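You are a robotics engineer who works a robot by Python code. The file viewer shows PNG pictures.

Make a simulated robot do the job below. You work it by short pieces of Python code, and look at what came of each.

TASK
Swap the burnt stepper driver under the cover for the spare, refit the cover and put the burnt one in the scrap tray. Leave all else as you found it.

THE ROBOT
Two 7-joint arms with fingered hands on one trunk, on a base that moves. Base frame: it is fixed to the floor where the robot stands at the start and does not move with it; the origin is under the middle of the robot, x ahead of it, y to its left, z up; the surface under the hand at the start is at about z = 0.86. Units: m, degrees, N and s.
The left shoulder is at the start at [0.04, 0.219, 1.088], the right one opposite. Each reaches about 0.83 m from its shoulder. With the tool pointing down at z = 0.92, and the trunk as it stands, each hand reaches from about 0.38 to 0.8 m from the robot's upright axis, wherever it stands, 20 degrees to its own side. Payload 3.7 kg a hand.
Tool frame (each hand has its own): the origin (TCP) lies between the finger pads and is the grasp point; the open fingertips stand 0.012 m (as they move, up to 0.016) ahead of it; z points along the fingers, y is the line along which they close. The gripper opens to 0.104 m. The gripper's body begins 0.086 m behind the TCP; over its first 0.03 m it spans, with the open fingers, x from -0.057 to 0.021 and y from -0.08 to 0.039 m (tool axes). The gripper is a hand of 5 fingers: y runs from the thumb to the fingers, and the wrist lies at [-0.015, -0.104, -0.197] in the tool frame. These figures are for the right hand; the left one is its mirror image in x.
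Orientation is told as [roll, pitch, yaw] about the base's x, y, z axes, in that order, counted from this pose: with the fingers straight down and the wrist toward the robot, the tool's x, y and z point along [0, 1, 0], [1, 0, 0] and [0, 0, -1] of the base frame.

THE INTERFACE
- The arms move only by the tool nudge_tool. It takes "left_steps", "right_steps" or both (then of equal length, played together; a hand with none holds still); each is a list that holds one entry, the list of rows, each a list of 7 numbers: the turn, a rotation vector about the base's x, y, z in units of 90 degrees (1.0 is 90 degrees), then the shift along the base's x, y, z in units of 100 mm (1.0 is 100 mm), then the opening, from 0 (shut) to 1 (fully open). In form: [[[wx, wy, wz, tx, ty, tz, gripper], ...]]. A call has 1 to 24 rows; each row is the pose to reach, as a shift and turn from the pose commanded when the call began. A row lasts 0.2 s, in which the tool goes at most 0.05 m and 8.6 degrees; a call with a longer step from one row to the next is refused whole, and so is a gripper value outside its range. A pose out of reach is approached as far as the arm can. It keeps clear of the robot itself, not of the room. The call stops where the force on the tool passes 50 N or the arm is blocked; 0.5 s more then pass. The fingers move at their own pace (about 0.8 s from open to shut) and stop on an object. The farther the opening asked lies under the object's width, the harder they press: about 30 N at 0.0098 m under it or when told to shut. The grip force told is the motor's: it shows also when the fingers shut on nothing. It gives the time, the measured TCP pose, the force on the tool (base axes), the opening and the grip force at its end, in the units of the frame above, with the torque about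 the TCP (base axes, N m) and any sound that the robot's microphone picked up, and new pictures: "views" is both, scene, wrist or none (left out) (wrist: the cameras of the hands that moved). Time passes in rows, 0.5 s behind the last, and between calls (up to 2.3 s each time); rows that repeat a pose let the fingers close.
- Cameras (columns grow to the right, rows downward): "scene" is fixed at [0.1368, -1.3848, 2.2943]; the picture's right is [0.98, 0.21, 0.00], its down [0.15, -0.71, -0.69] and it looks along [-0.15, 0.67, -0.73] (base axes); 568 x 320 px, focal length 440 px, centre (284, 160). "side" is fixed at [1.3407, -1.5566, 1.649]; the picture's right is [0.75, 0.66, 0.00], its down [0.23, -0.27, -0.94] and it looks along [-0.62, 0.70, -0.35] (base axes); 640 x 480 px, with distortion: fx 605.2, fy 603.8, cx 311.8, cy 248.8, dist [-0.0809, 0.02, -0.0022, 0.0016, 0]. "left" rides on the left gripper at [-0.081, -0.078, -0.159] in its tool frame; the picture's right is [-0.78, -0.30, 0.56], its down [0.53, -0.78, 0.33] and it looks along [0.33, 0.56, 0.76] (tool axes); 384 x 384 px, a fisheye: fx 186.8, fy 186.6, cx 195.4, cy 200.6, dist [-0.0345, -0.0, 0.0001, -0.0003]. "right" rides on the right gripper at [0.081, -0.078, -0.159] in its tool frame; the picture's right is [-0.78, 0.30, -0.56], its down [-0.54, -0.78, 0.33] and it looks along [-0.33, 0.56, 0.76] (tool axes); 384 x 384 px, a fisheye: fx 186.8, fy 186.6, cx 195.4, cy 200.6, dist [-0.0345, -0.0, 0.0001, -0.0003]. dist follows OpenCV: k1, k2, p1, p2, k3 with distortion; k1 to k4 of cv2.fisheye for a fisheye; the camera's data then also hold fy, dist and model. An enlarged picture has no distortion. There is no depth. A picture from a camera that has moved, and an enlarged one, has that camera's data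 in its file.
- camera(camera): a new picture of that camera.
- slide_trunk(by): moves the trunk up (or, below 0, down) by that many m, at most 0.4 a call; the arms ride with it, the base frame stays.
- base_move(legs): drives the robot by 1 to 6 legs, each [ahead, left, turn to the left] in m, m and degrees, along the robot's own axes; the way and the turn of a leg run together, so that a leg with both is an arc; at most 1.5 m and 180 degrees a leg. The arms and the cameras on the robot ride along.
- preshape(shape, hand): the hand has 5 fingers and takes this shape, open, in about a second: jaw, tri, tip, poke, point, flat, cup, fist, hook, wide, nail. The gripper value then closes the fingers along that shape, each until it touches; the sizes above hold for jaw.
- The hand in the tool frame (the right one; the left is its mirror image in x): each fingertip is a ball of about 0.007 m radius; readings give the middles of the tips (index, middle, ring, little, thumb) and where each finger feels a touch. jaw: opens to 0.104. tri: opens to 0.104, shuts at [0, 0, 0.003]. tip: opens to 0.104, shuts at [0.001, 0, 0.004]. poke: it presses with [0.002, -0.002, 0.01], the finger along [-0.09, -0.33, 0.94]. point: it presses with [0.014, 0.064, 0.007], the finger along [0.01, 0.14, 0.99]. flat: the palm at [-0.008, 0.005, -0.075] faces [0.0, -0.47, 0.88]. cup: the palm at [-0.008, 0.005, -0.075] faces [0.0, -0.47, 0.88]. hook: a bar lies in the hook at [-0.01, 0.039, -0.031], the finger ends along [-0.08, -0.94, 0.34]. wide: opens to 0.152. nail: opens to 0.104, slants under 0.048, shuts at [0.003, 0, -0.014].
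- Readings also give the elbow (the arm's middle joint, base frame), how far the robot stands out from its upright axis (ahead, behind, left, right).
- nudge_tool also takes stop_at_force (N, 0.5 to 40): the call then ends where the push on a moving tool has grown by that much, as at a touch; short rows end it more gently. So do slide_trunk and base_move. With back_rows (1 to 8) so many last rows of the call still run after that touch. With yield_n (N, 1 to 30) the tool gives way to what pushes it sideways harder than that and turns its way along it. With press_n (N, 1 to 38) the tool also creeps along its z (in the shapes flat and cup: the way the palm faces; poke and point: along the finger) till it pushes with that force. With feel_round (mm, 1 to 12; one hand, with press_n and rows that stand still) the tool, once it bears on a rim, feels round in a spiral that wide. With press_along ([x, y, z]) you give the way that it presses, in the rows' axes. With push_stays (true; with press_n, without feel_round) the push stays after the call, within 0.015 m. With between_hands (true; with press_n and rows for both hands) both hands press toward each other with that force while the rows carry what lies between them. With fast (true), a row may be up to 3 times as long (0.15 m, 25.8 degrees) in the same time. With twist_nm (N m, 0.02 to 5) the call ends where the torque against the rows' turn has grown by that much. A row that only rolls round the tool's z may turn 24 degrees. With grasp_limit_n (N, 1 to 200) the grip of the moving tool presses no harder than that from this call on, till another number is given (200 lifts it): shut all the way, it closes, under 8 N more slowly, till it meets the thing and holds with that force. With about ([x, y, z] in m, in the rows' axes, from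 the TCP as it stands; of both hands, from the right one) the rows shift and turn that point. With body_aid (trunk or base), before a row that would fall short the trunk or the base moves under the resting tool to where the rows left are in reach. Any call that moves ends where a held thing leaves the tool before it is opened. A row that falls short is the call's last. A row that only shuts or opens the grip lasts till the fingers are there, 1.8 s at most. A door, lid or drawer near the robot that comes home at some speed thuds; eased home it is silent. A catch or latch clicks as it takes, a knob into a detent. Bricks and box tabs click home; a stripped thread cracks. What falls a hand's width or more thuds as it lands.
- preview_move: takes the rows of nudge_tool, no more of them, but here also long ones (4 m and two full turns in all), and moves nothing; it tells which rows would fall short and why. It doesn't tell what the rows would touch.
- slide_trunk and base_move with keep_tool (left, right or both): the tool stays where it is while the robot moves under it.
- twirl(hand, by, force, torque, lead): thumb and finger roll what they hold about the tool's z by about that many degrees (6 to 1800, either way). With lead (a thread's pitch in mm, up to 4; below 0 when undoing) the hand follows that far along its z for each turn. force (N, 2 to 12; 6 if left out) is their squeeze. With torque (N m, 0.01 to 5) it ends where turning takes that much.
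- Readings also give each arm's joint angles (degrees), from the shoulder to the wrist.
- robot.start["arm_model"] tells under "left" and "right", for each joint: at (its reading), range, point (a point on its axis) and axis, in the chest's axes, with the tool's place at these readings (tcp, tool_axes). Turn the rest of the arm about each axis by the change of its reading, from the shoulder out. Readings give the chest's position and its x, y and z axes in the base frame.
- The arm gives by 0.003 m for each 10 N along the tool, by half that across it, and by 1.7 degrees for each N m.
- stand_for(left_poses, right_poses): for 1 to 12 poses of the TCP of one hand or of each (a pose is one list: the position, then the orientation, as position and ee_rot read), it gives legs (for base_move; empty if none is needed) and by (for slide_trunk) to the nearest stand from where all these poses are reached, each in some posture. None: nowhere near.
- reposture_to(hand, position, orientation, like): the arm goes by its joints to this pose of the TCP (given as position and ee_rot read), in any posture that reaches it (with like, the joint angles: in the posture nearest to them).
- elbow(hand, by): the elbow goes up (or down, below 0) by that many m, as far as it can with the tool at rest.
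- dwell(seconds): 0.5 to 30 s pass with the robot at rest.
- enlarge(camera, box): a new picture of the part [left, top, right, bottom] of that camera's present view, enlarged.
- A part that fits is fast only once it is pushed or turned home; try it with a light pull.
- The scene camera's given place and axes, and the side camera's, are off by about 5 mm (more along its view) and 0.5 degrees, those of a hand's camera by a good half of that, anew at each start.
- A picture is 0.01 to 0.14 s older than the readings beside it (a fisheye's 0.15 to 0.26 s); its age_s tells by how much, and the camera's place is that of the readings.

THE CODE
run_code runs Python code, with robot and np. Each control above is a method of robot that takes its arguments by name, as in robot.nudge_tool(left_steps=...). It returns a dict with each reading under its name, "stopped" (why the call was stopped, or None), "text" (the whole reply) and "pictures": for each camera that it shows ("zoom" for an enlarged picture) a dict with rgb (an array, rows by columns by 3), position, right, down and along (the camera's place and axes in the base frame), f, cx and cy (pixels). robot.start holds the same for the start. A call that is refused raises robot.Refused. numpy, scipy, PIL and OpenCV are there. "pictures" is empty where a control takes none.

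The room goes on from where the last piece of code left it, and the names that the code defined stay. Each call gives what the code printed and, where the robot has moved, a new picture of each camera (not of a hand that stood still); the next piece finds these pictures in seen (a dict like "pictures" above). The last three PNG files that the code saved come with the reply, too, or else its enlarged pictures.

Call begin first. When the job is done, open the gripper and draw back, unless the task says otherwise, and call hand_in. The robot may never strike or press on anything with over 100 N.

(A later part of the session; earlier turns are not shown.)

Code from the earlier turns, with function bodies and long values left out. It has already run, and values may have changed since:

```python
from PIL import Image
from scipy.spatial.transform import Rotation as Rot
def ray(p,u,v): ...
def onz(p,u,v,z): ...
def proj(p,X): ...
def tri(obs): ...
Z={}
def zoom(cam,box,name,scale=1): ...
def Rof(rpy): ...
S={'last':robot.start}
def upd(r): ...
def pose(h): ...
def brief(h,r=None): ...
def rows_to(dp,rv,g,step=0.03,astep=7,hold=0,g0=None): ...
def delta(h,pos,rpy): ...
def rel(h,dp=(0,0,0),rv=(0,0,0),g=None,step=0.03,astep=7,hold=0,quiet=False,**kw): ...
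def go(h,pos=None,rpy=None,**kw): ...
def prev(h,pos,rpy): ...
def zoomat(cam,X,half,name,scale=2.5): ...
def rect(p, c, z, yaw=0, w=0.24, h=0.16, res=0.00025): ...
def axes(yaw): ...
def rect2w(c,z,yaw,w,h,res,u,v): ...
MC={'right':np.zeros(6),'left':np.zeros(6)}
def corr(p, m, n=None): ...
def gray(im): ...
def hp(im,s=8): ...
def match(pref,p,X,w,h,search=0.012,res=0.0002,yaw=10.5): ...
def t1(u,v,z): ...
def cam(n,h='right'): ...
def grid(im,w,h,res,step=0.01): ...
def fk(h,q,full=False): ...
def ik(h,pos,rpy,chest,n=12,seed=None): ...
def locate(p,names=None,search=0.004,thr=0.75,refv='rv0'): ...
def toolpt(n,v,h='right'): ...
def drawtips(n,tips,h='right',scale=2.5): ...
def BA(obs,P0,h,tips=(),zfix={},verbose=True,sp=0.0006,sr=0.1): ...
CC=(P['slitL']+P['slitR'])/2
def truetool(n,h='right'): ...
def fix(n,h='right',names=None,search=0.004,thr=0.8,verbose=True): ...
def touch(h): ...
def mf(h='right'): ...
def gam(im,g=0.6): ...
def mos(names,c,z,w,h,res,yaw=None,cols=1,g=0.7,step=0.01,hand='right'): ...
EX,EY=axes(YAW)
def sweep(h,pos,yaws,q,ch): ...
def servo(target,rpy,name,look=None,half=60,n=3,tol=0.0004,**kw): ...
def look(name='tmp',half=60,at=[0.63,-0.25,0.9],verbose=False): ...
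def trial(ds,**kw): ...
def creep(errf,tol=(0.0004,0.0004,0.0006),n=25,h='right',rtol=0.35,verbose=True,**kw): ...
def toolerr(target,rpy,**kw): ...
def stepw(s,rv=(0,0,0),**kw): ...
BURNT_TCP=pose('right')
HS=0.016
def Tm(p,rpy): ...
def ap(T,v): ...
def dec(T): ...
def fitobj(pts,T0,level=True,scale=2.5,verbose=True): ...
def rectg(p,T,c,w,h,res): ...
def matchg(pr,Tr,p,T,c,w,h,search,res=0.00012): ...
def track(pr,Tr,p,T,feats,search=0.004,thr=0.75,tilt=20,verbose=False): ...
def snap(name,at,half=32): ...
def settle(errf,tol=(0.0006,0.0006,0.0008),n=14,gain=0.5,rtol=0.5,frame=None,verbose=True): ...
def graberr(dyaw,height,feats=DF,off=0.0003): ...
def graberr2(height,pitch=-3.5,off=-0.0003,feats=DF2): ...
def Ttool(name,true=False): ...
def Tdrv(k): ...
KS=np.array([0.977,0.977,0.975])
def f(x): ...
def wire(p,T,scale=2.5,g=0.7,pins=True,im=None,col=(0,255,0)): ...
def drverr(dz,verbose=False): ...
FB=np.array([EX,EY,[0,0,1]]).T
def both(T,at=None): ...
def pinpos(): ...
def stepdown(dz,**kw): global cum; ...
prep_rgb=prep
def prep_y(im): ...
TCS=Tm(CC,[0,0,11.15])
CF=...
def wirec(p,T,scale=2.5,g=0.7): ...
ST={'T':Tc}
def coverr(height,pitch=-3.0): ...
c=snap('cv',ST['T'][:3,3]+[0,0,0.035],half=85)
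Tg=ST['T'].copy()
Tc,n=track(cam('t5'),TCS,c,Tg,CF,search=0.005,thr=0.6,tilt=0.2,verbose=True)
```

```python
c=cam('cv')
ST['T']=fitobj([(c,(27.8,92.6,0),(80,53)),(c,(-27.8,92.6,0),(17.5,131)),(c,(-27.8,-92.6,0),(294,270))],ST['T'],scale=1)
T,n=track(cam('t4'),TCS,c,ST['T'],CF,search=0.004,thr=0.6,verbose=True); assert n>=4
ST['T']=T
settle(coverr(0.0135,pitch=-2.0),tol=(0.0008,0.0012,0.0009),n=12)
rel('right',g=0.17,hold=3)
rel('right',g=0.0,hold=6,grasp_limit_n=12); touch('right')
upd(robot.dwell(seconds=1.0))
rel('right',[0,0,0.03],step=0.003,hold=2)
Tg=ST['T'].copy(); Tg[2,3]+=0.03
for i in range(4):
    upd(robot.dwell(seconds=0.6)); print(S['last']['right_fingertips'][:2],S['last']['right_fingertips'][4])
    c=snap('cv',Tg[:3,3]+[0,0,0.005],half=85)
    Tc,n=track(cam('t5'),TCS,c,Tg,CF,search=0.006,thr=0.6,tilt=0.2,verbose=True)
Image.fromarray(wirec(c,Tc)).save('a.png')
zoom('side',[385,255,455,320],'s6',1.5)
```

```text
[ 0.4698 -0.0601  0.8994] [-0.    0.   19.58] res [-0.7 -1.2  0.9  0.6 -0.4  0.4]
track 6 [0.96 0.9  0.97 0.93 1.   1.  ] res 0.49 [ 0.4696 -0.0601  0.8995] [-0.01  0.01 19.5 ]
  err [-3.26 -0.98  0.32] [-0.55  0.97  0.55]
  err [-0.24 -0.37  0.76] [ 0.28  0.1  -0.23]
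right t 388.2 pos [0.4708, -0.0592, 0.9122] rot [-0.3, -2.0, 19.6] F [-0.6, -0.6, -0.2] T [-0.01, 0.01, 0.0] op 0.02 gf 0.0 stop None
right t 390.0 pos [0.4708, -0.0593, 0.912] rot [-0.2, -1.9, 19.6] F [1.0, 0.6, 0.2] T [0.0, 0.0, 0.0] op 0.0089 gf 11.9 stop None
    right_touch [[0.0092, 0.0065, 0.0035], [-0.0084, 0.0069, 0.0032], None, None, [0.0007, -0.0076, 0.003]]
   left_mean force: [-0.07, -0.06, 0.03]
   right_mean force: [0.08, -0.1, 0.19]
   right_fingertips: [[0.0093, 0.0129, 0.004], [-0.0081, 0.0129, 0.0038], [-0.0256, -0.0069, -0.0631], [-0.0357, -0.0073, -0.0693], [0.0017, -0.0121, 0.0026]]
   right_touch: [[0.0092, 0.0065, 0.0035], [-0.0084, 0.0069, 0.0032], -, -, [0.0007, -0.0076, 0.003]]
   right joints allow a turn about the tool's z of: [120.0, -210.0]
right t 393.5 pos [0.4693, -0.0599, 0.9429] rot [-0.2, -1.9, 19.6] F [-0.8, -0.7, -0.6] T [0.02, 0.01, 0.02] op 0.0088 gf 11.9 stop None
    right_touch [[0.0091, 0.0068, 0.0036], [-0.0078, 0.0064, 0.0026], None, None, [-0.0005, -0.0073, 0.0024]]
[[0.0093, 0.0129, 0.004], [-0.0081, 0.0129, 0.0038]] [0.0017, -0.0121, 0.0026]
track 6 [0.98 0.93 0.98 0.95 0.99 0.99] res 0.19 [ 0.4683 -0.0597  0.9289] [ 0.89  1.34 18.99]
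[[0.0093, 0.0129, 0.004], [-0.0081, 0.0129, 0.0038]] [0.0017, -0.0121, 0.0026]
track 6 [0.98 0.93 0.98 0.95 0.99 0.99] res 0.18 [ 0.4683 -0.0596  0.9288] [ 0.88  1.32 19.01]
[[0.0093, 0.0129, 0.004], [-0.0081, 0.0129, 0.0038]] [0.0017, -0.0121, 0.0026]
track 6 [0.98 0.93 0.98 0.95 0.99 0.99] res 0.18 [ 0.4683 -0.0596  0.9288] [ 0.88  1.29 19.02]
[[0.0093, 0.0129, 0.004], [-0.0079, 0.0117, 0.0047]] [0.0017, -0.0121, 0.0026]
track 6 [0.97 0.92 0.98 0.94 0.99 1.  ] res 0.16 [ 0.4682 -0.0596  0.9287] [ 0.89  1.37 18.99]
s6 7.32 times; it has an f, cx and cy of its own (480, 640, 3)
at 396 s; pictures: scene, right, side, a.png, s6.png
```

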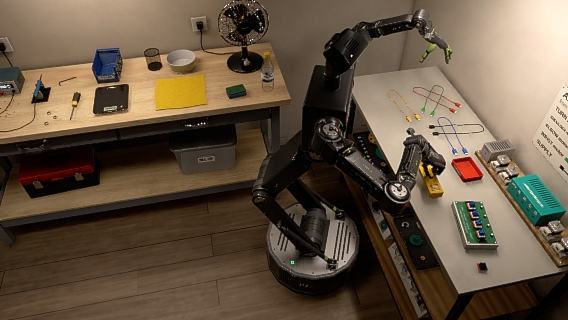

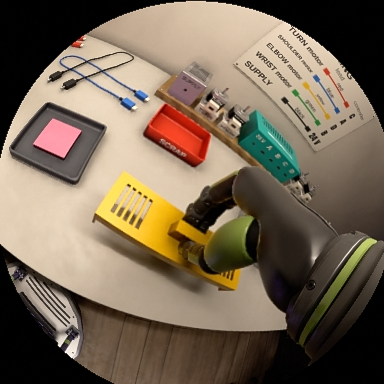

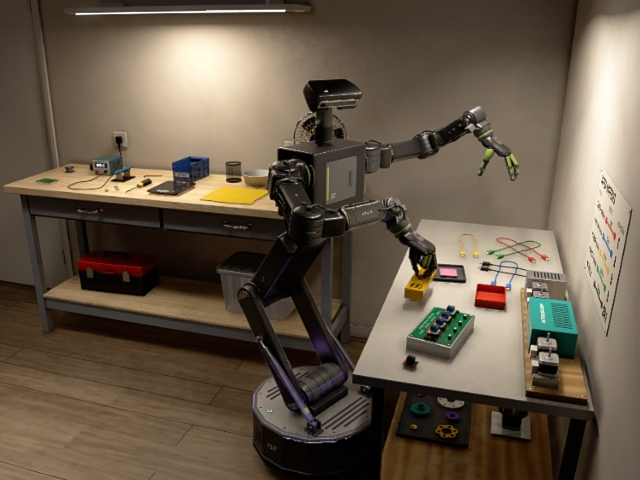

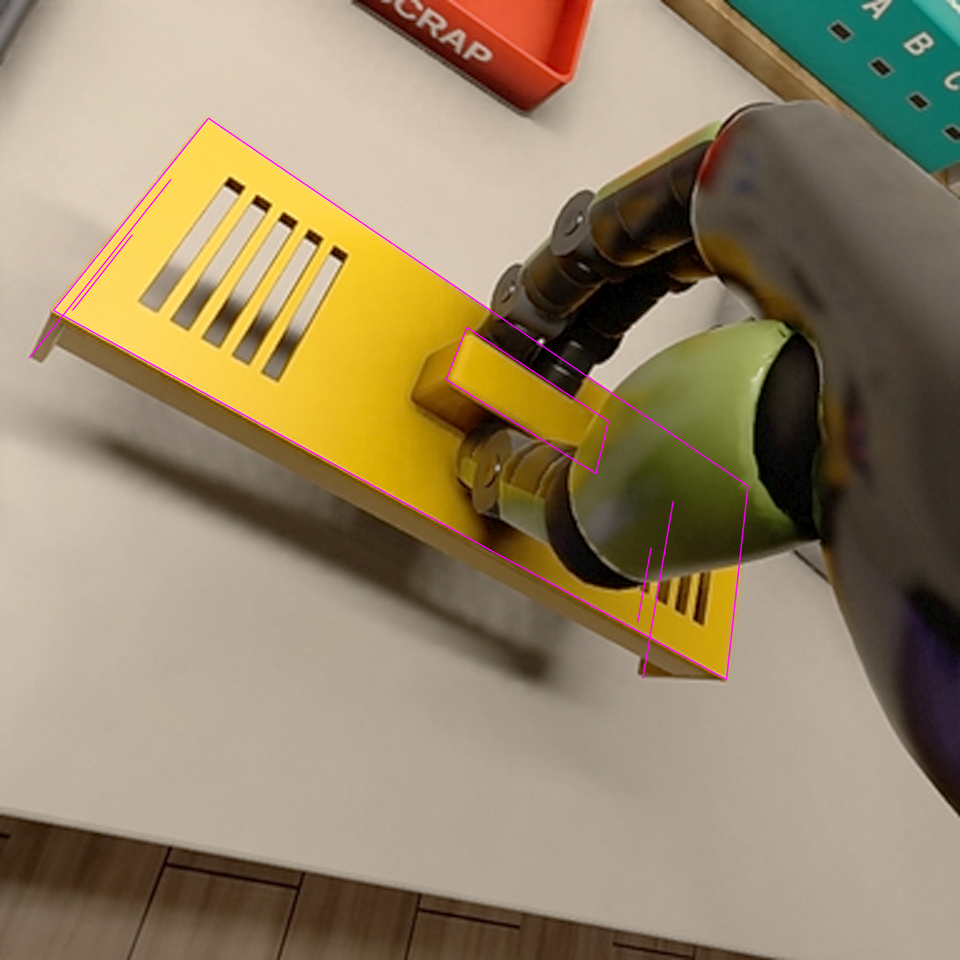

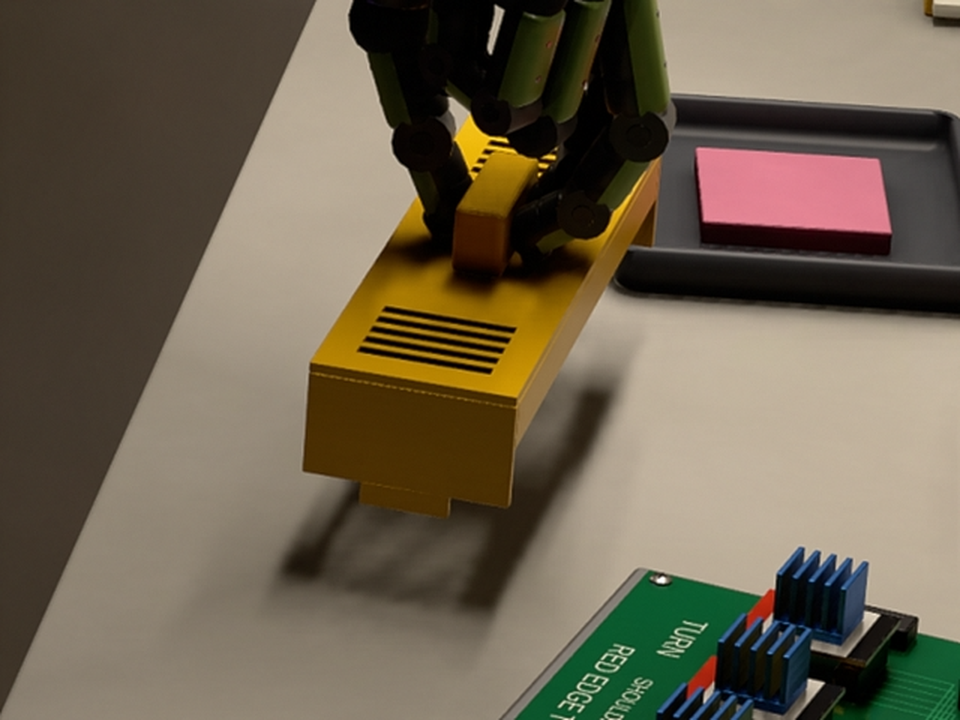

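```python
INC=np.linalg.inv(Ttool('cv'))@Tc
rel('right',[0,0,0.075],step=0.01)
go('right',[CC[0],CC[1],1.015],[0,-3,11.7],step=0.015,astep=3,hold=2)
go('right',[CC[0],CC[1],0.995],[0,-3,11.7],step=0.005,hold=2); upd(robot.dwell(seconds=0.8))
def covpose(verbose=False):
    global INC
    snap('cw',pose('right')[0]-[0,0,0.015],half=78); fix('cw',verbose=verbose)
    Tt=Ttool('cw',True); T,n=track(cam('t5'),TCS,cam('cw'),Tt@INC,CF,search=0.005,thr=0.6,tilt=0.2,verbose=verbose); assert n>=5,n
    INC=np.linalg.inv(Tt)@T; ST['Tc']=T; return T,Tt
def coverr2(dz):
    def f():
        T,Tt=covpose(); Tgoal=Tm(CC+[0,0,dz],[0,0,11.15])@np.linalg.inv(INC)
        return Tgoal[:3,3]-Tt[:3,3],Rot.from_matrix(Tgoal[:3,:3]@Tt[:3,:3].T).as_rotvec(degrees=True)
    return f
covpose(True)
settle(coverr2(0.036),tol=(0.0025,0.0025,0.004),rtol=0.6,n=5)
settle(coverr2(0.013),tol=(0.0012,0.0012,0.002),rtol=0.5,n=8,frame=FB)
covpose(True)
Image.fromarray(wirec(cam('cw'),ST['Tc'])).save('a.png')
z=zoom('side',[410,280,480,345],'s6',1.5); Image.fromarray(wirec(corr(z,MC['side']),ST['Tc'],1.5,0.55)).save('b.png')
Image.fromarray(wirec(corr(Z['cover_seated_side'],MC['side']),TCS,1.5,0.55)).save('c.png')
```

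```text
right t 398.0 pos [0.4698, -0.0583, 1.0177] rot [-0.4, -2.0, 19.5] F [-1.2, 0.0, 0.7] T [-0.02, 0.01, 0.01] op 0.0073 gf 12.2 stop None
    right_touch [[0.0093, 0.0067, 0.0042], [-0.0091, 0.0058, 0.0032], None, None, [0.0005, -0.0082, 0.004]]
right t 402.0 pos [0.6455, -0.238, 1.0148] rot [0.1, -3.1, 11.5] F [-0.6, 0.2, -1.2] T [0.03, -0.02, 0.06] op 0.0095 gf 12.6 stop None
    right_touch [[0.0092, 0.0066, 0.0048], [-0.0071, 0.0058, 0.0031], None, None, [-0.0009, -0.008, 0.0039]]
right t 403.2 pos [0.6503, -0.2419, 0.9946] rot [0.0, -3.0, 11.9] F [-0.5, -0.3, -0.4] T [0.02, 0.02, 0.01] op 0.0095 gf 11.7 stop None
    right_touch [[0.0089, 0.0058, 0.0046], [-0.0079, 0.0062, 0.0025], None, None, [-0.0001, -0.0087, 0.0034]]
cw 6 marks, corr [0.3311 0.3378 0.3217] [ 0.0149 -0.0286 -0.0555] res 0.04339009649066839 tool [ 0.6507 -0.2415  0.9954] [ 0.01 -3.03 11.84]
track 6 [0.98 0.97 0.98 0.98 1.   1.  ] res 1.0 [ 0.6482 -0.2409  0.9826] [ 0.08 -1.74 12.09]
  err [-0.52  2.13 -8.55] [-0.41  2.15 -0.94]
  err [ 1.05  0.33 -0.95] [ 0.16 -0.43  1.62]
  err [-0.28  0.39 -0.67] [-1.35  0.3  -0.6 ]
  err [-0.97  0.29  1.03] [ 0.44 -0.95 -0.06]
  err [ 0.11 -0.68 -0.39] [-0.23  0.67 -0.05]
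  err [ 0.66 -0.22 -0.05] [ 0.08 -0.08 -0.05]
  err [  0.48  -0.32 -22.88] [ 0.09 -0.44 -0.04]
  err [-1.03 -0.09 -2.35] [ 0.06 -0.74 -0.04]
  err [ 0.73 -0.57 -1.2 ] [-0.07  0.24 -0.05]
cw 6 marks, corr [-1.7617 -0.0693  1.1949] [-0.0503  0.0253  0.0477] res 0.050270336226958534 tool [ 0.6467 -0.2377  0.9654] [-1.04 -1.36 11.85]
track 6 [0.98 0.97 0.98 0.97 1.   1.  ] res 0.73 [ 0.6464 -0.2384  0.9523] [-0.05 -0.09 11.17]
s6 7.28 times; it has an f, cx and cy of its own (480, 640, 3)
at 415 s; pictures: scene, right, side, s6.png, b.png, c.png
```

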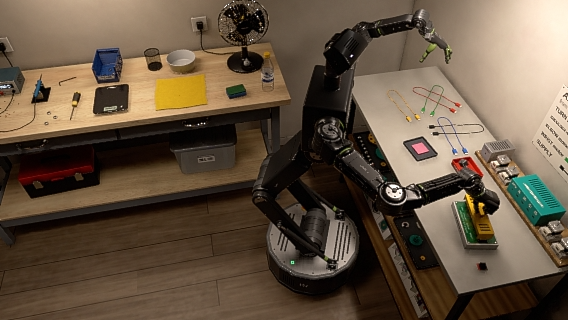

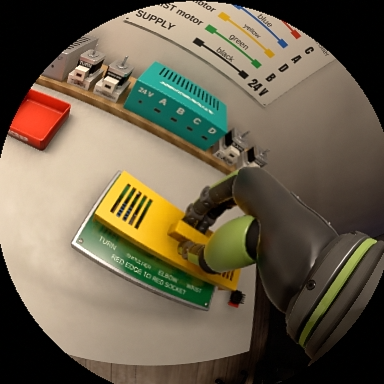

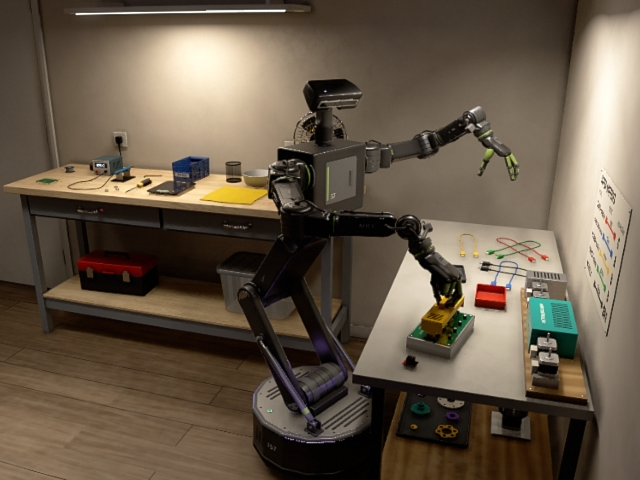

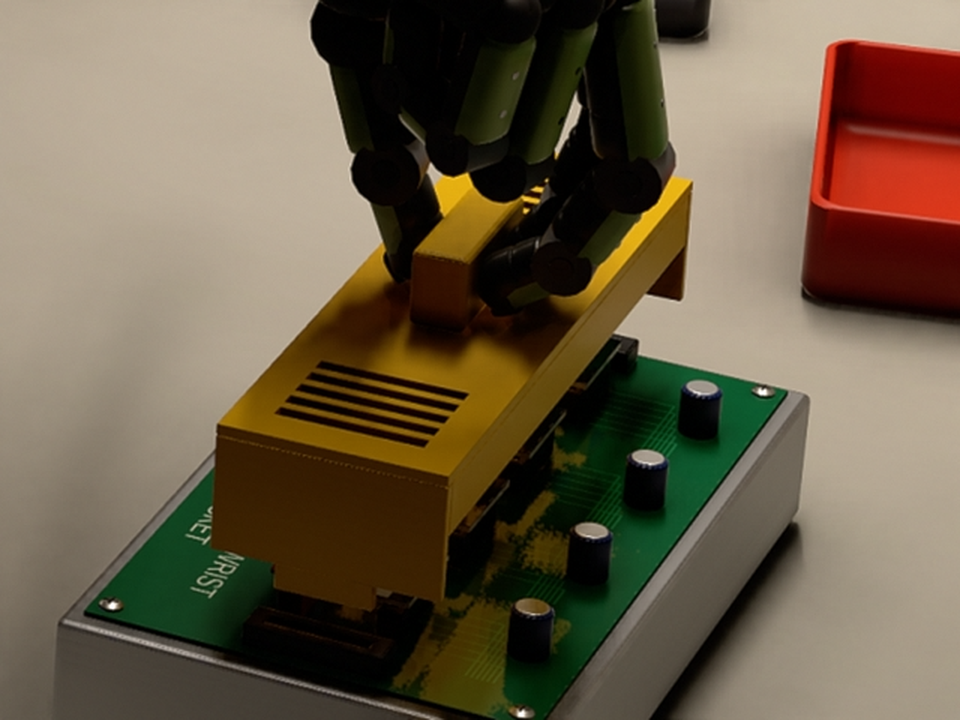

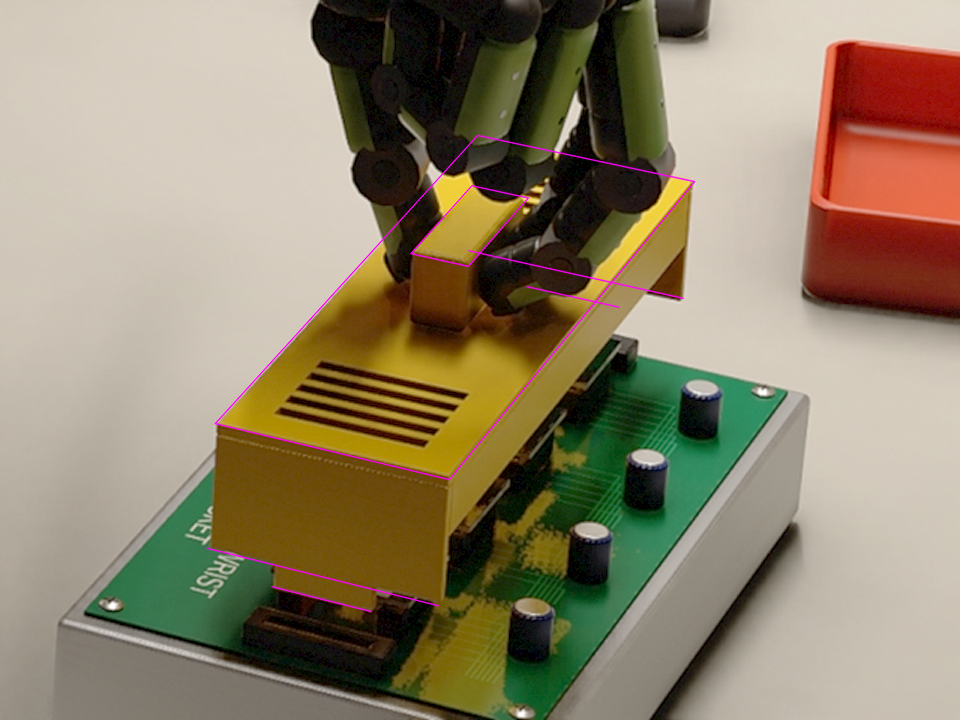

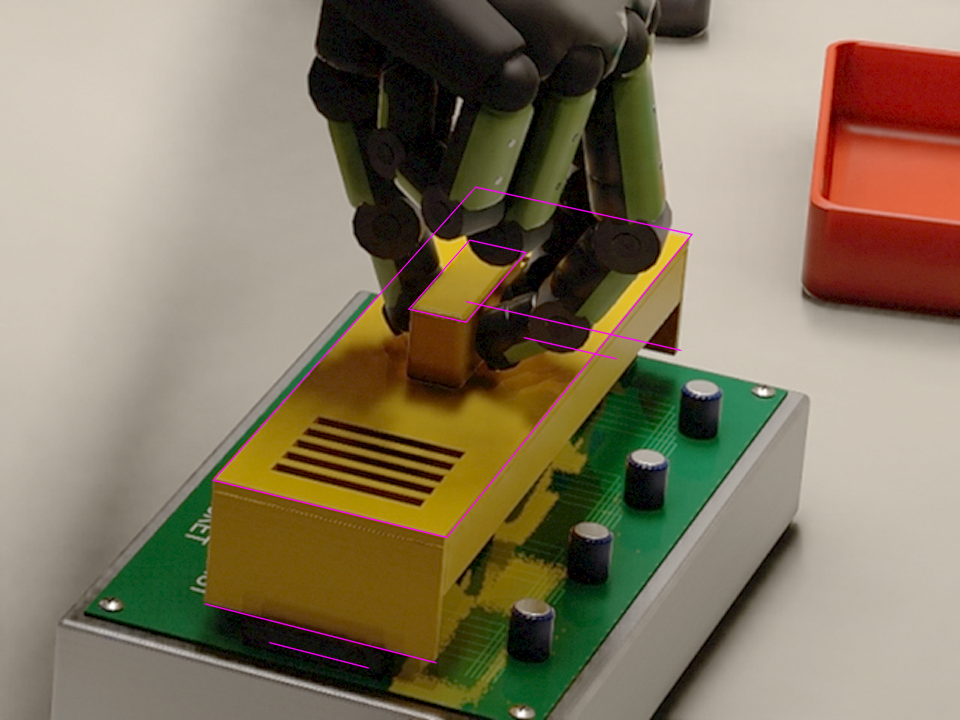

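```python
def tabpos():
    T,Tt=covpose(); ST['e']=dec(T)[1]-[0,0,11.15]
    return FB.T@(ap(T,[0,0,-0.038])+[0,0,0.038]-CC)+[0.0004,0,0]
cum=np.zeros(3); samples=[tabpos()]
for i in range(16):
    est=np.mean(samples[-8:],0)+cum
    s=np.array([-est[0],-est[1],-0.0012]); e=ST['e']
    rv=np.zeros(3)
    if est[2]>0.007 and (abs(e[0])>0.5 or abs(e[2])>0.4): rv=-e[0]*EX-e[2]*np.array([0,0,1])
    r=rel('right',FB@s,rv,hold=3,quiet=True); r2=upd(robot.dwell(seconds=0.5)); cum=cum+s
    F=mf(); p=tabpos()
    if np.linalg.norm(F-[0,0,-0.4])<0.8 and p[2]>0.0055: samples.append(p-cum)
    print(np.round(s*1000,2),'tabs',np.round(p*1000,2),np.round(ST['e'],2),'F',FB.T@F,r['stopped'],r.get('heard'),r2.get('heard'))
    if F[2]>2.5 or r.get('heard') or r2.get('heard'): break
z=zoom('side',[410,280,480,345],'s6',1.5); Image.fromarray(wirec(corr(z,MC['side']),TCS,1.5,0.55)).save('b.png')
Image.fromarray(wirec(cam('cw'),TCS)).save('a.png')
```

```text
[ 0.04 -0.59 -1.2 ] tabs [ 0.69 -0.09 12.66] [ 0.04 -0.67  0.12] F [ 0.3699  0.2736 -0.25  ] None None None
[-0.35  0.04 -1.2 ] tabs [-0.1  -0.31 12.14] [-0.12 -0.36 -0.18] F [-0.375   0.1657 -0.82  ] None None None
[ 0.03  0.1  -1.2 ] tabs [ 0.06  0.31 10.68] [-0.19 -0.07 -0.24] F [-0.3352 -0.046  -0.75  ] None None None
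[-0.01 -0.08 -1.2 ] tabs [-0.53  0.39 10.19] [-0.1   0.19 -0.25] F [ 0.1091  0.2435 -0.2   ] None None None
[ 0.11 -0.08 -1.2 ] tabs [-0.15  0.14  8.4 ] [ 0.08 -0.04 -0.23] F [-0.1995 -0.1849 -0.39  ] None None None
[ 0.03 -0.02 -1.2 ] tabs [-0.53 -0.47  8.05] [ 0.   -0.25 -0.2 ] F [ 0.0239 -0.1372 -0.42  ] None None None
[ 0.08  0.07 -1.2 ] tabs [ 0.15 -0.94  5.69] [-0.13 -0.69 -0.27] F [ 0.0816  0.2591 -0.55  ] None None None
[-0.02  0.12 -1.2 ] tabs [-0.65 -1.05  6.  ] [ 0.22  0.55 -0.53] F [0.0977 0.1336 0.02  ] None None None
[ 0.06  0.15 -1.2 ] tabs [-0.54 -0.23  3.48] [ 0.32  0.71 -0.25] F [ 0.2918  0.1361 -0.71  ] None None None
[-0.  -0.  -1.2] tabs [-0.55 -0.31  2.59] [ 0.54  0.18 -0.02] F [0.0636 1.0984 0.    ] None None None
[-0.  -0.  -1.2] tabs [-0.14 -0.42  1.16] [ 0.55 -0.8  -0.06] F [0.4633 0.5406 0.03  ] None None None
[-0.  -0.  -1.2] tabs [ 0.16 -0.56 -0.11] [-0.18  0.03 -0.25] F [-0.0984  2.2413  1.65  ] None None None
[-0.  -0.  -1.2] tabs [-0.16 -0.52 -0.29] [-0.12  0.51 -0.25] F [-0.3926  1.5247  2.55  ] None None None
s6 7.28 times; it has an f, cx and cy of its own (480, 640, 3)
at 434 s; pictures: scene, right, side, s6.png, b.png, a.png
```

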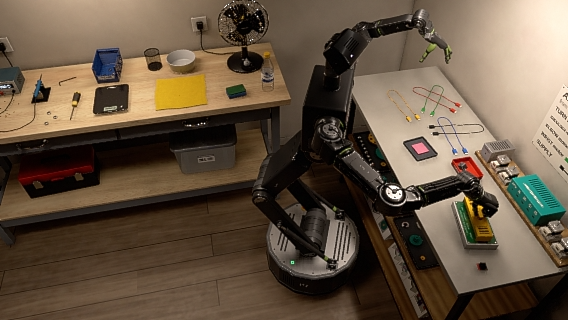

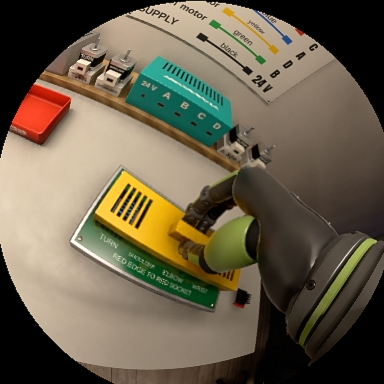

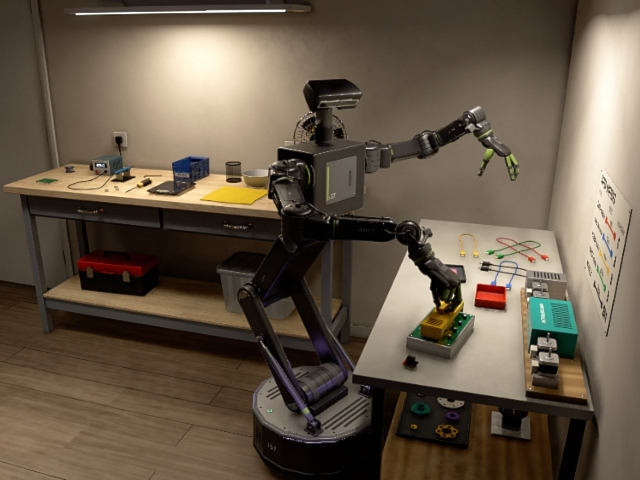

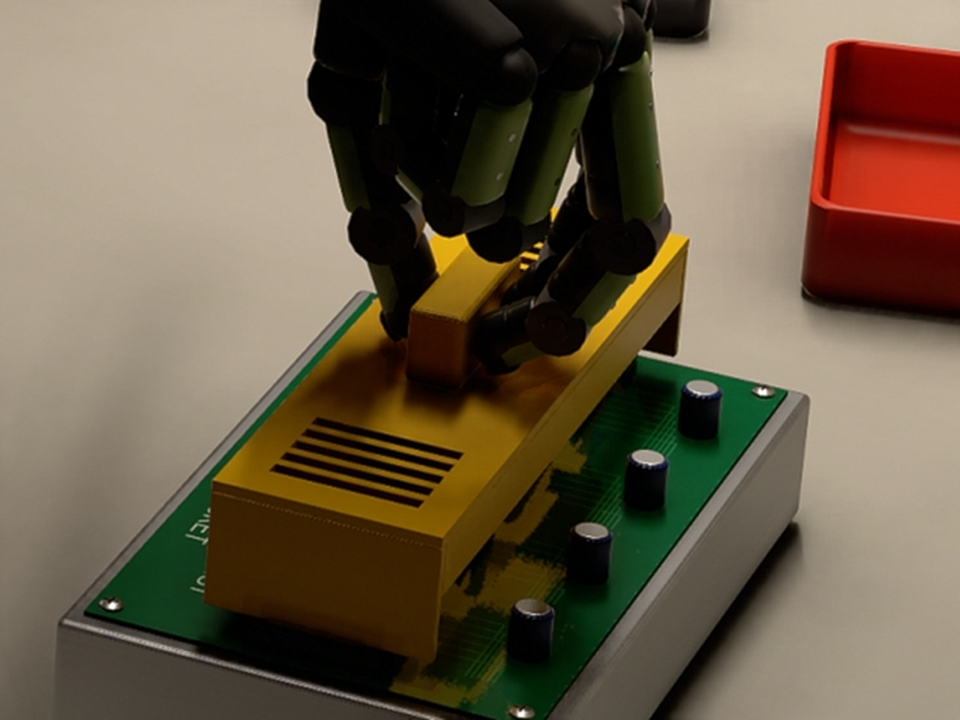

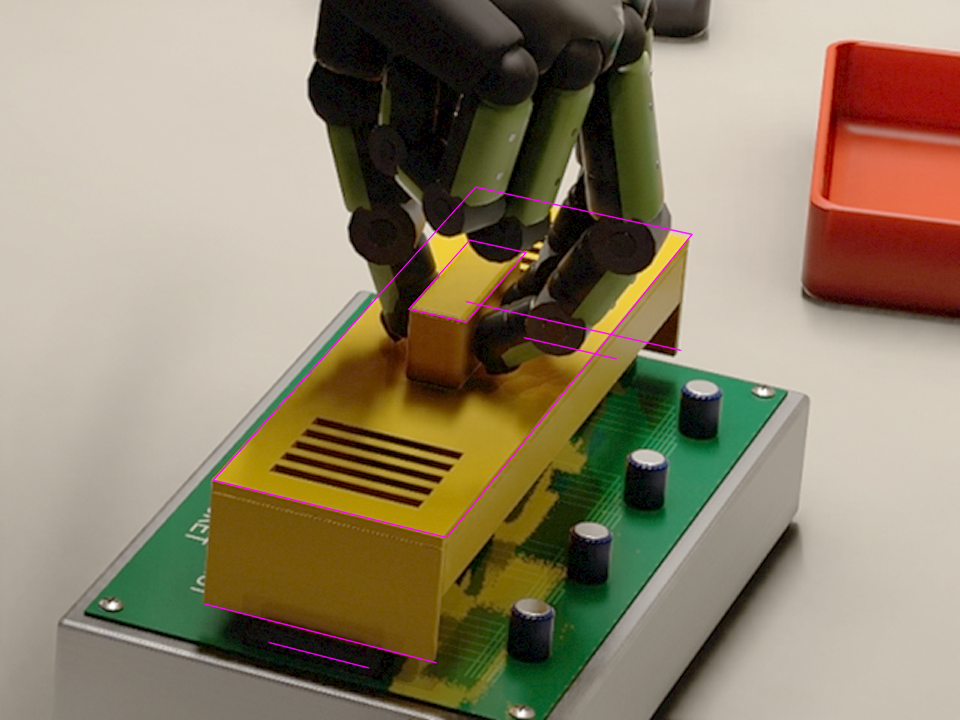

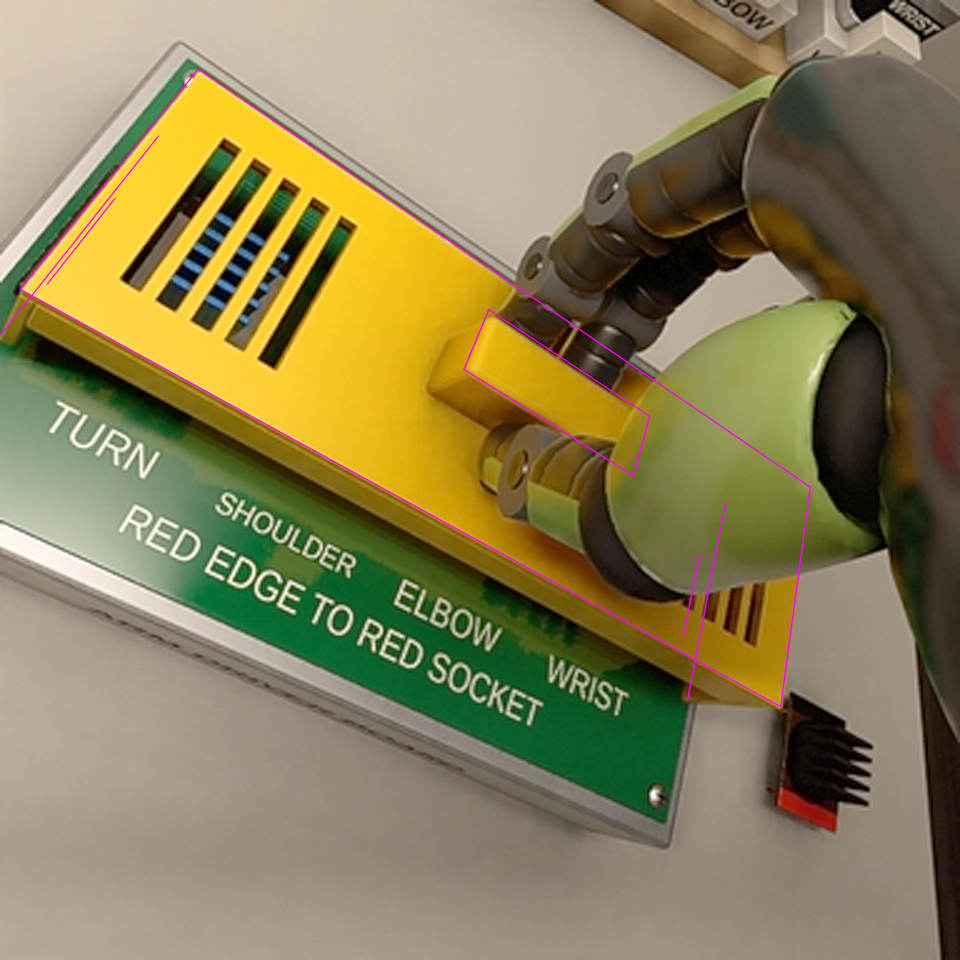

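```python
r=rel('right',g=0.0,hold=4,grasp_limit_n=20); print(mf())
for i in range(8):
    r=rel('right',FB@np.array([0,0.0003 if i<2 else 0,-0.001]),hold=3,quiet=True); r2=upd(robot.dwell(seconds=0.5)); F=mf(); p=tabpos()
    print('tabs',np.round(p*1000,2),np.round(ST['e'],2),'F',FB.T@F,r['stopped'],r.get('heard'),r2.get('heard'))
    if F[2]>11 or r.get('heard') or r2.get('heard'): break
```

```text
right t 434.9 pos [0.6493, -0.2379, 0.9493] rot [-1.0, -1.4, 11.8] F [-0.6, 1.7, 1.6] T [0.0, 0.04, 0.03] op 0.0087 gf 20.0 stop None
    right_touch [[0.0082, 0.0067, 0.0038], [-0.0079, 0.0061, 0.0032], None, None, [0.0001, -0.0067, 0.0033]]
[-0.76  1.48  1.95]
tabs [ 0.19 -0.02  0.08] [ 0.01  0.11 -0.19] F [-1.743   2.6368  3.29  ] None snap None
at 436 s; pictures: scene, side, 1151_zoom.png
```

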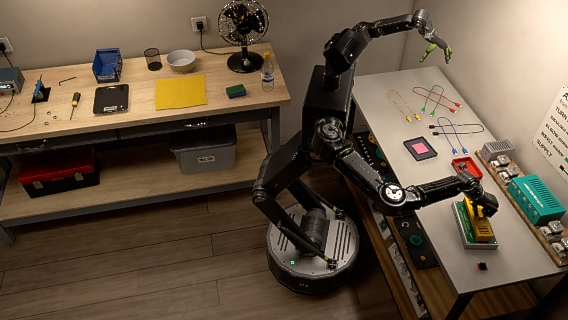

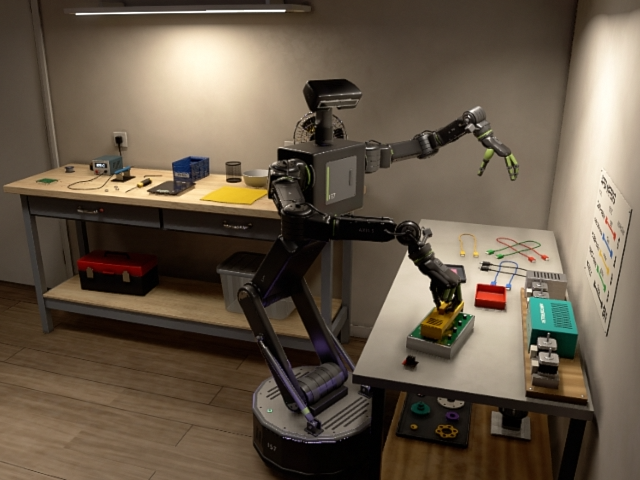

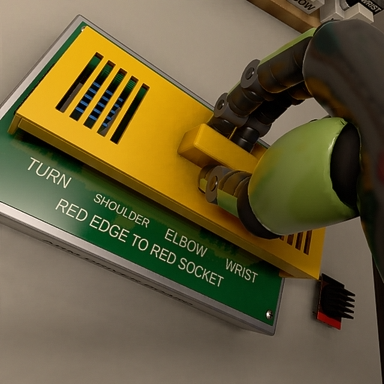

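```python
for i in range(12):
    F=mf(); lat=np.clip(F[:2]*0.00008,-0.0003,0.0003)
    r=rel('right',[lat[0],lat[1],0.0006],hold=3,quiet=True); print(mf(),r.get('heard'),pose('right')[0])
    if mf()[2]<-2.0 or r.get('heard'): break
print(np.round(tabpos()*1000,2),ST['e'])
if not r.get('heard'):
    rel('right',[0,0,-0.0012],hold=3); print(mf())
    rel('right',g=0.33,hold=5)
    rel('right',[0,0,0.06],step=0.008,hold=2); upd(robot.dwell(seconds=0.5))
z=zoom('side',[410,280,480,345],'s6',1.5); Image.fromarray(wirec(corr(z,MC['side']),TCS,1.5,0.55)).save('b.png')
```

```text
[-1.29  1.48  2.88] None [ 0.649  -0.2378  0.9485]
[0.35 3.18 1.75] None [ 0.6487 -0.2374  0.9487]
[1.36 3.47 0.31] None [ 0.6487 -0.2374  0.9488]
[2.09 2.65 0.57] None [ 0.6486 -0.2373  0.9488]
[ 0.21  3.23 -0.83] None [ 0.6487 -0.2371  0.9489]
[ 0.58  2.2  -1.36] None [ 0.6488 -0.2379  0.949 ]
[ 0.01  0.52 -4.13] None [ 0.6497 -0.2379  0.9488]
[ 0.34 -0.13  0.07] [-0.1459 -0.1318 -0.2295]
right t 443.9 pos [0.6496, -0.238, 0.9487] rot [-1.0, -1.6, 11.9] F [0.9, 1.8, -3.1] T [0.02, 0.03, -0.02] op 0.0083 gf 19.8 stop None
    right_touch [[0.0078, 0.0063, 0.0037], [-0.0089, 0.0063, 0.0031], None, None, [-0.0008, -0.0065, 0.0033]]
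[ 0.75  0.87 -3.37]
right t 446.1 pos [0.6478, -0.2371, 0.9511] rot [-1.0, -1.6, 11.9] F [0.5, 0.4, 0.8] T [0.02, 0.0, -0.01] op 0.0352 gf 0.0 stop None
right t 448.2 pos [0.6496, -0.2383, 1.0104] rot [-1.0, -1.6, 11.9] F [0.2, -0.1, -0.8] T [-0.01, -0.01, -0.02] op 0.0352 gf 0.0 stop None
s6 7.28 times; it has an f, cx and cy of its own (480, 640, 3)
at 449 s; pictures: scene, right, side, s6.png, b.png
```

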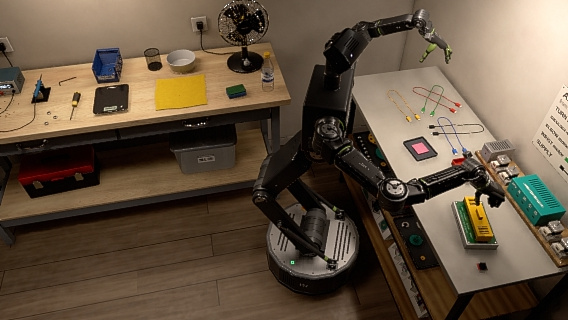

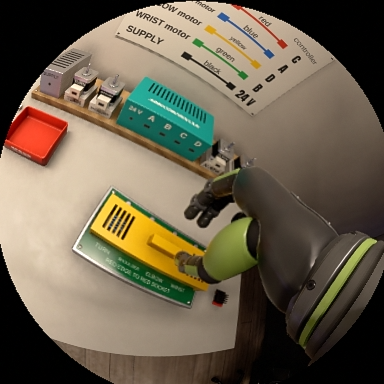

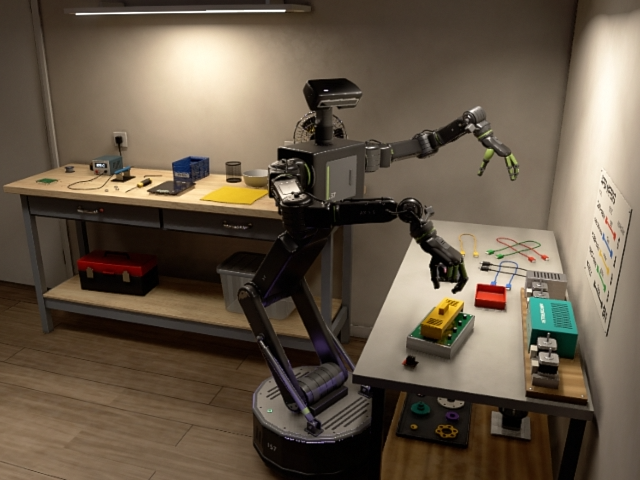

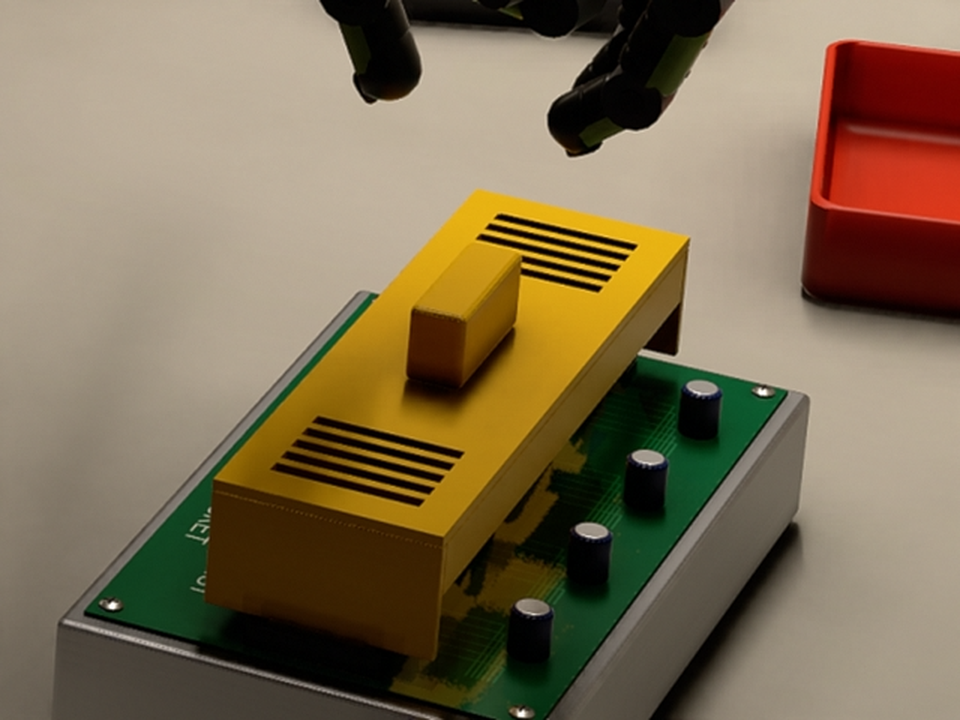

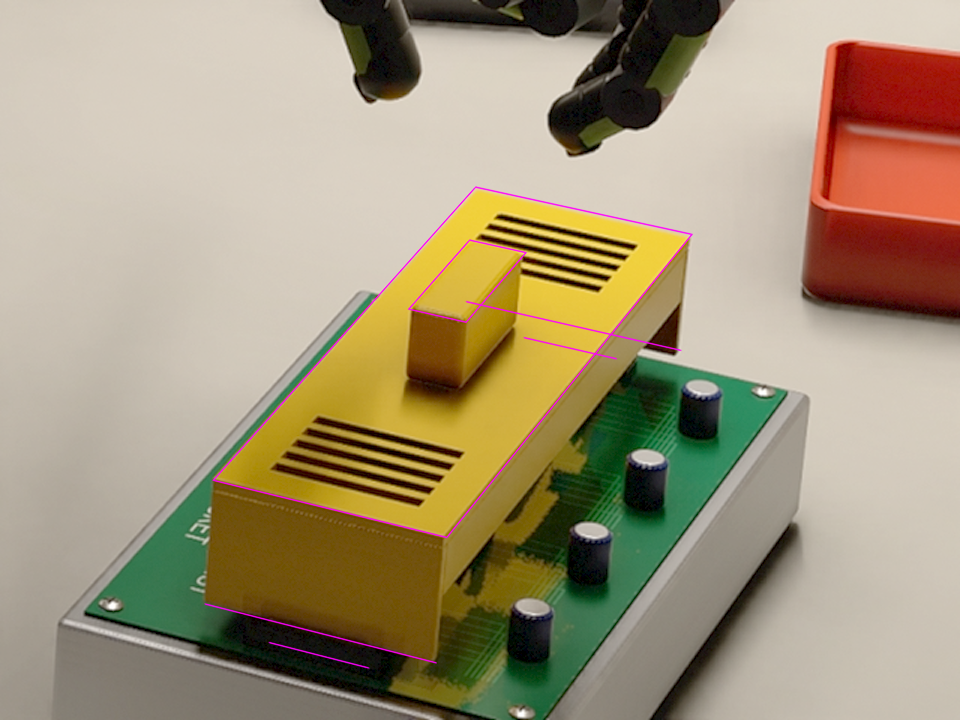

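```python
prep=prep_rgb
cb=cam('b0')
TB=fitobj([(cb,KS*np.array(a),b) for a,b in [((17,14,0),(420,221)),((-17,14,0),(258,582)),((-12,14,0),(286,525)),((-17,-14,0),(540,726)),((9,9,16),(516,291)),((9,-9,16),(693,390))]],Tm([0.667,-0.42,0.871],[0,0,11]))
print(BURNT_TCP)
go('right',[0.667,-0.42,1.0],[0,0,11],g=0.36)
go('right',[0.6665,-0.42,0.923],[0,0,11],step=0.012,hold=2); upd(robot.dwell(seconds=0.5))
BF=[((0.0145,0.012,0),0.009,0.007),((-0.0145,0.013,0),0.010,0.007),((-0.0145,0.010,0),0.010,0.011),((0.004,-0.008,HS),0.012,0.008),((0,0.013,0),0.036,0.006)]
c=snap('cur',TB[:3,3]+[0,0,0.005]); T,n=track(cb,TB,c,TB,BF,verbose=True)
Image.fromarray(wire(c,T)).save('a.png')
```

```text
[ 0.6648 -0.4189  0.8721] [ 0.01 -0.01 11.2 ] res [ 0.1  0.6  0.8 -0.3 -1.7 -0.2  1.5  0.6  0.8 -1.2 -2.2  0.4]
(array([ 0.6671, -0.4202,  0.8852]), array([-0.1, -0.2, 11.2]))
right t 450.7 pos [0.6664, -0.4187, 0.999] rot [-0.3, 0.0, 11.1] F [0.7, -0.3, 0.0] T [0.02, 0.01, 0.0] op 0.0372 gf 0.0 stop None
right t 452.7 pos [0.6659, -0.4216, 0.926] rot [0.1, 0.0, 11.0] F [-0.1, 0.0, -0.2] T [0.01, -0.03, 0.02] op 0.0376 gf 0.3 stop None
track 5 [1.   0.98 0.98 0.99 0.99] res 0.11 [ 0.6657 -0.4192  0.8713] [ 0.01 -0.01 11.25]
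at 453 s; pictures: scene, right, side, a.png
```

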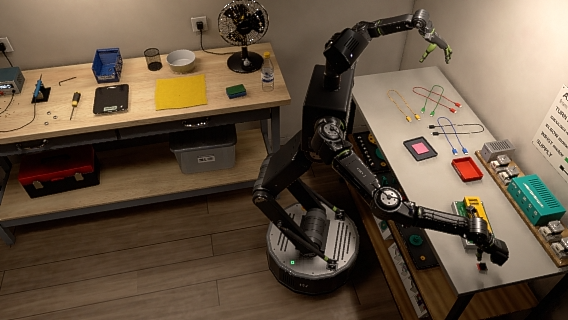

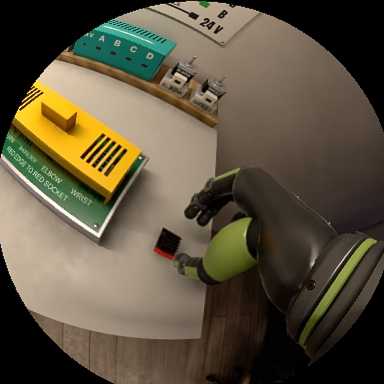

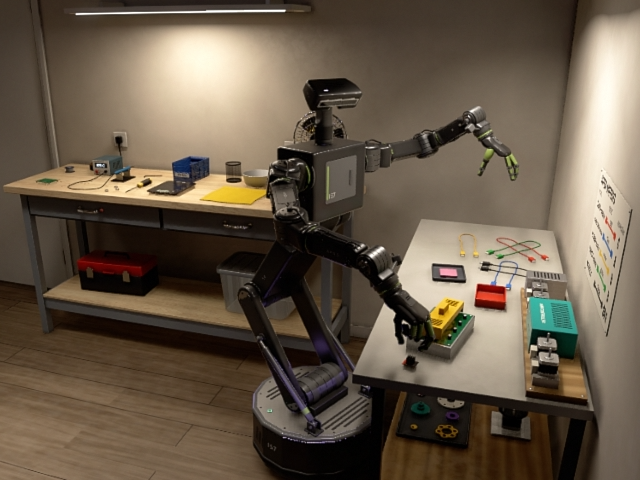

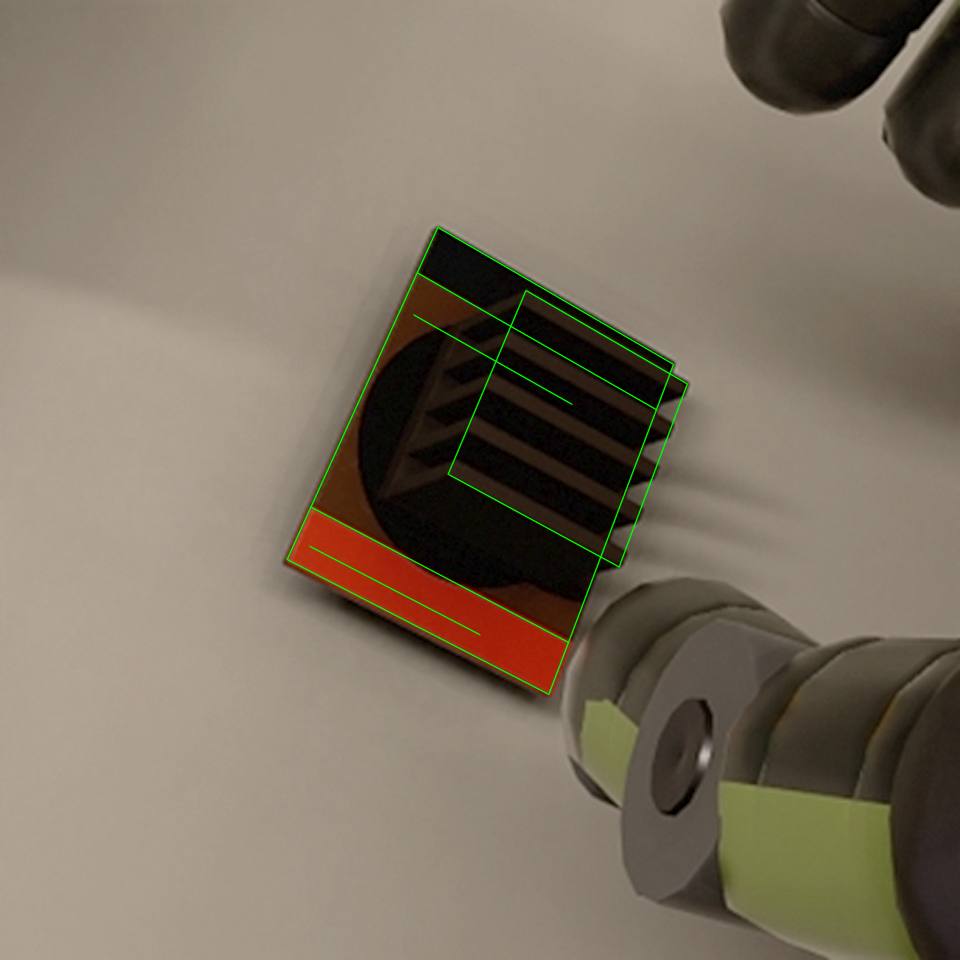

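```python
ST={'T':T,'ref':c,'Tref':T}
def graberr3(height,pitch=-2.5):
    def f():
        c=snap('cur',ST['T'][:3,3]+[0,0,0.005]); T,n=track(ST['ref'],ST['Tref'],c,ST['T'],BF,thr=0.7); assert n>=3,n
        ST['T']=T; p,e=pose('right'); yaw=dec(T)[1][2]; ex,ey=axes(yaw)
        return T[:3,3]+[0,0,height]-0.0005*ey+0.001*ex-p,Rot.from_matrix(Rof([0,pitch,yaw])@Rof(e).T).as_rotvec(degrees=True)
    return f
settle(graberr3(0.033),tol=(0.002,0.002,0.003))
rel('right',[0,0,-0.017],step=0.003,hold=2,stop_at_force=3); upd(robot.dwell(seconds=0.5))
settle(graberr3(0.0138),tol=(0.0011,0.0006,0.0009),frame=FB,n=16)
Image.fromarray(wire(cam('cur'),ST['T'])).save('a.png')
rel('right',g=0.24,hold=3)
rel('right',g=0.0,hold=8,grasp_limit_n=13); touch('right')
rel('right',[0,0,0.02],step=0.003,hold=3)
zoomat('right',pose('right')[0]-[0,0,0.01],32,'u0')
```

```text
err [  0.9    2.27 -21.51] [ 0.38 -2.47  0.25]
  err [ 0.81 -3.08  0.72] [-0.08 -0.12  0.13]
  err [-0.44 -0.04 -0.32] [-0.08 -0.12  0.29]
right t 459.5 pos [0.6664, -0.4196, 0.8879] rot [0.1, -2.4, 11.0] F [-0.4, 0.1, 0.0] T [0.01, 0.01, -0.02] op 0.0376 gf 0.1 stop None
Traceback (most recent call last):
  File "code63", line 11, in <module>
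    settle(graberr3(0.0138),tol=(0.0011,0.0006,0.0009),frame=FB,n=16)
    ~~~~~~^^^^^^^^^^^^^^^^^^^^^^^^^^^^^^^^^^^^^^^^^^^^^^^^^^^^^^^^^^^
  File "code38", line 4, in settle
    dp,rv=errf(); d=dp if frame is None else frame.T@dp
          ~~~~^^
  File "code63", line 5, in f
    c=snap('cur',ST['T'][:3,3]+[0,0,0.005]); T,n=track(ST['ref'],ST['Tref'],c,ST['T'],BF,thr=0.7); assert n>=3,n
                                                                                                          ^^^^
AssertionError: 0
at 460 s; pictures: scene, right, side, 1179_zoom.png, 1183_zoom.png, 1187_zoom.png
```

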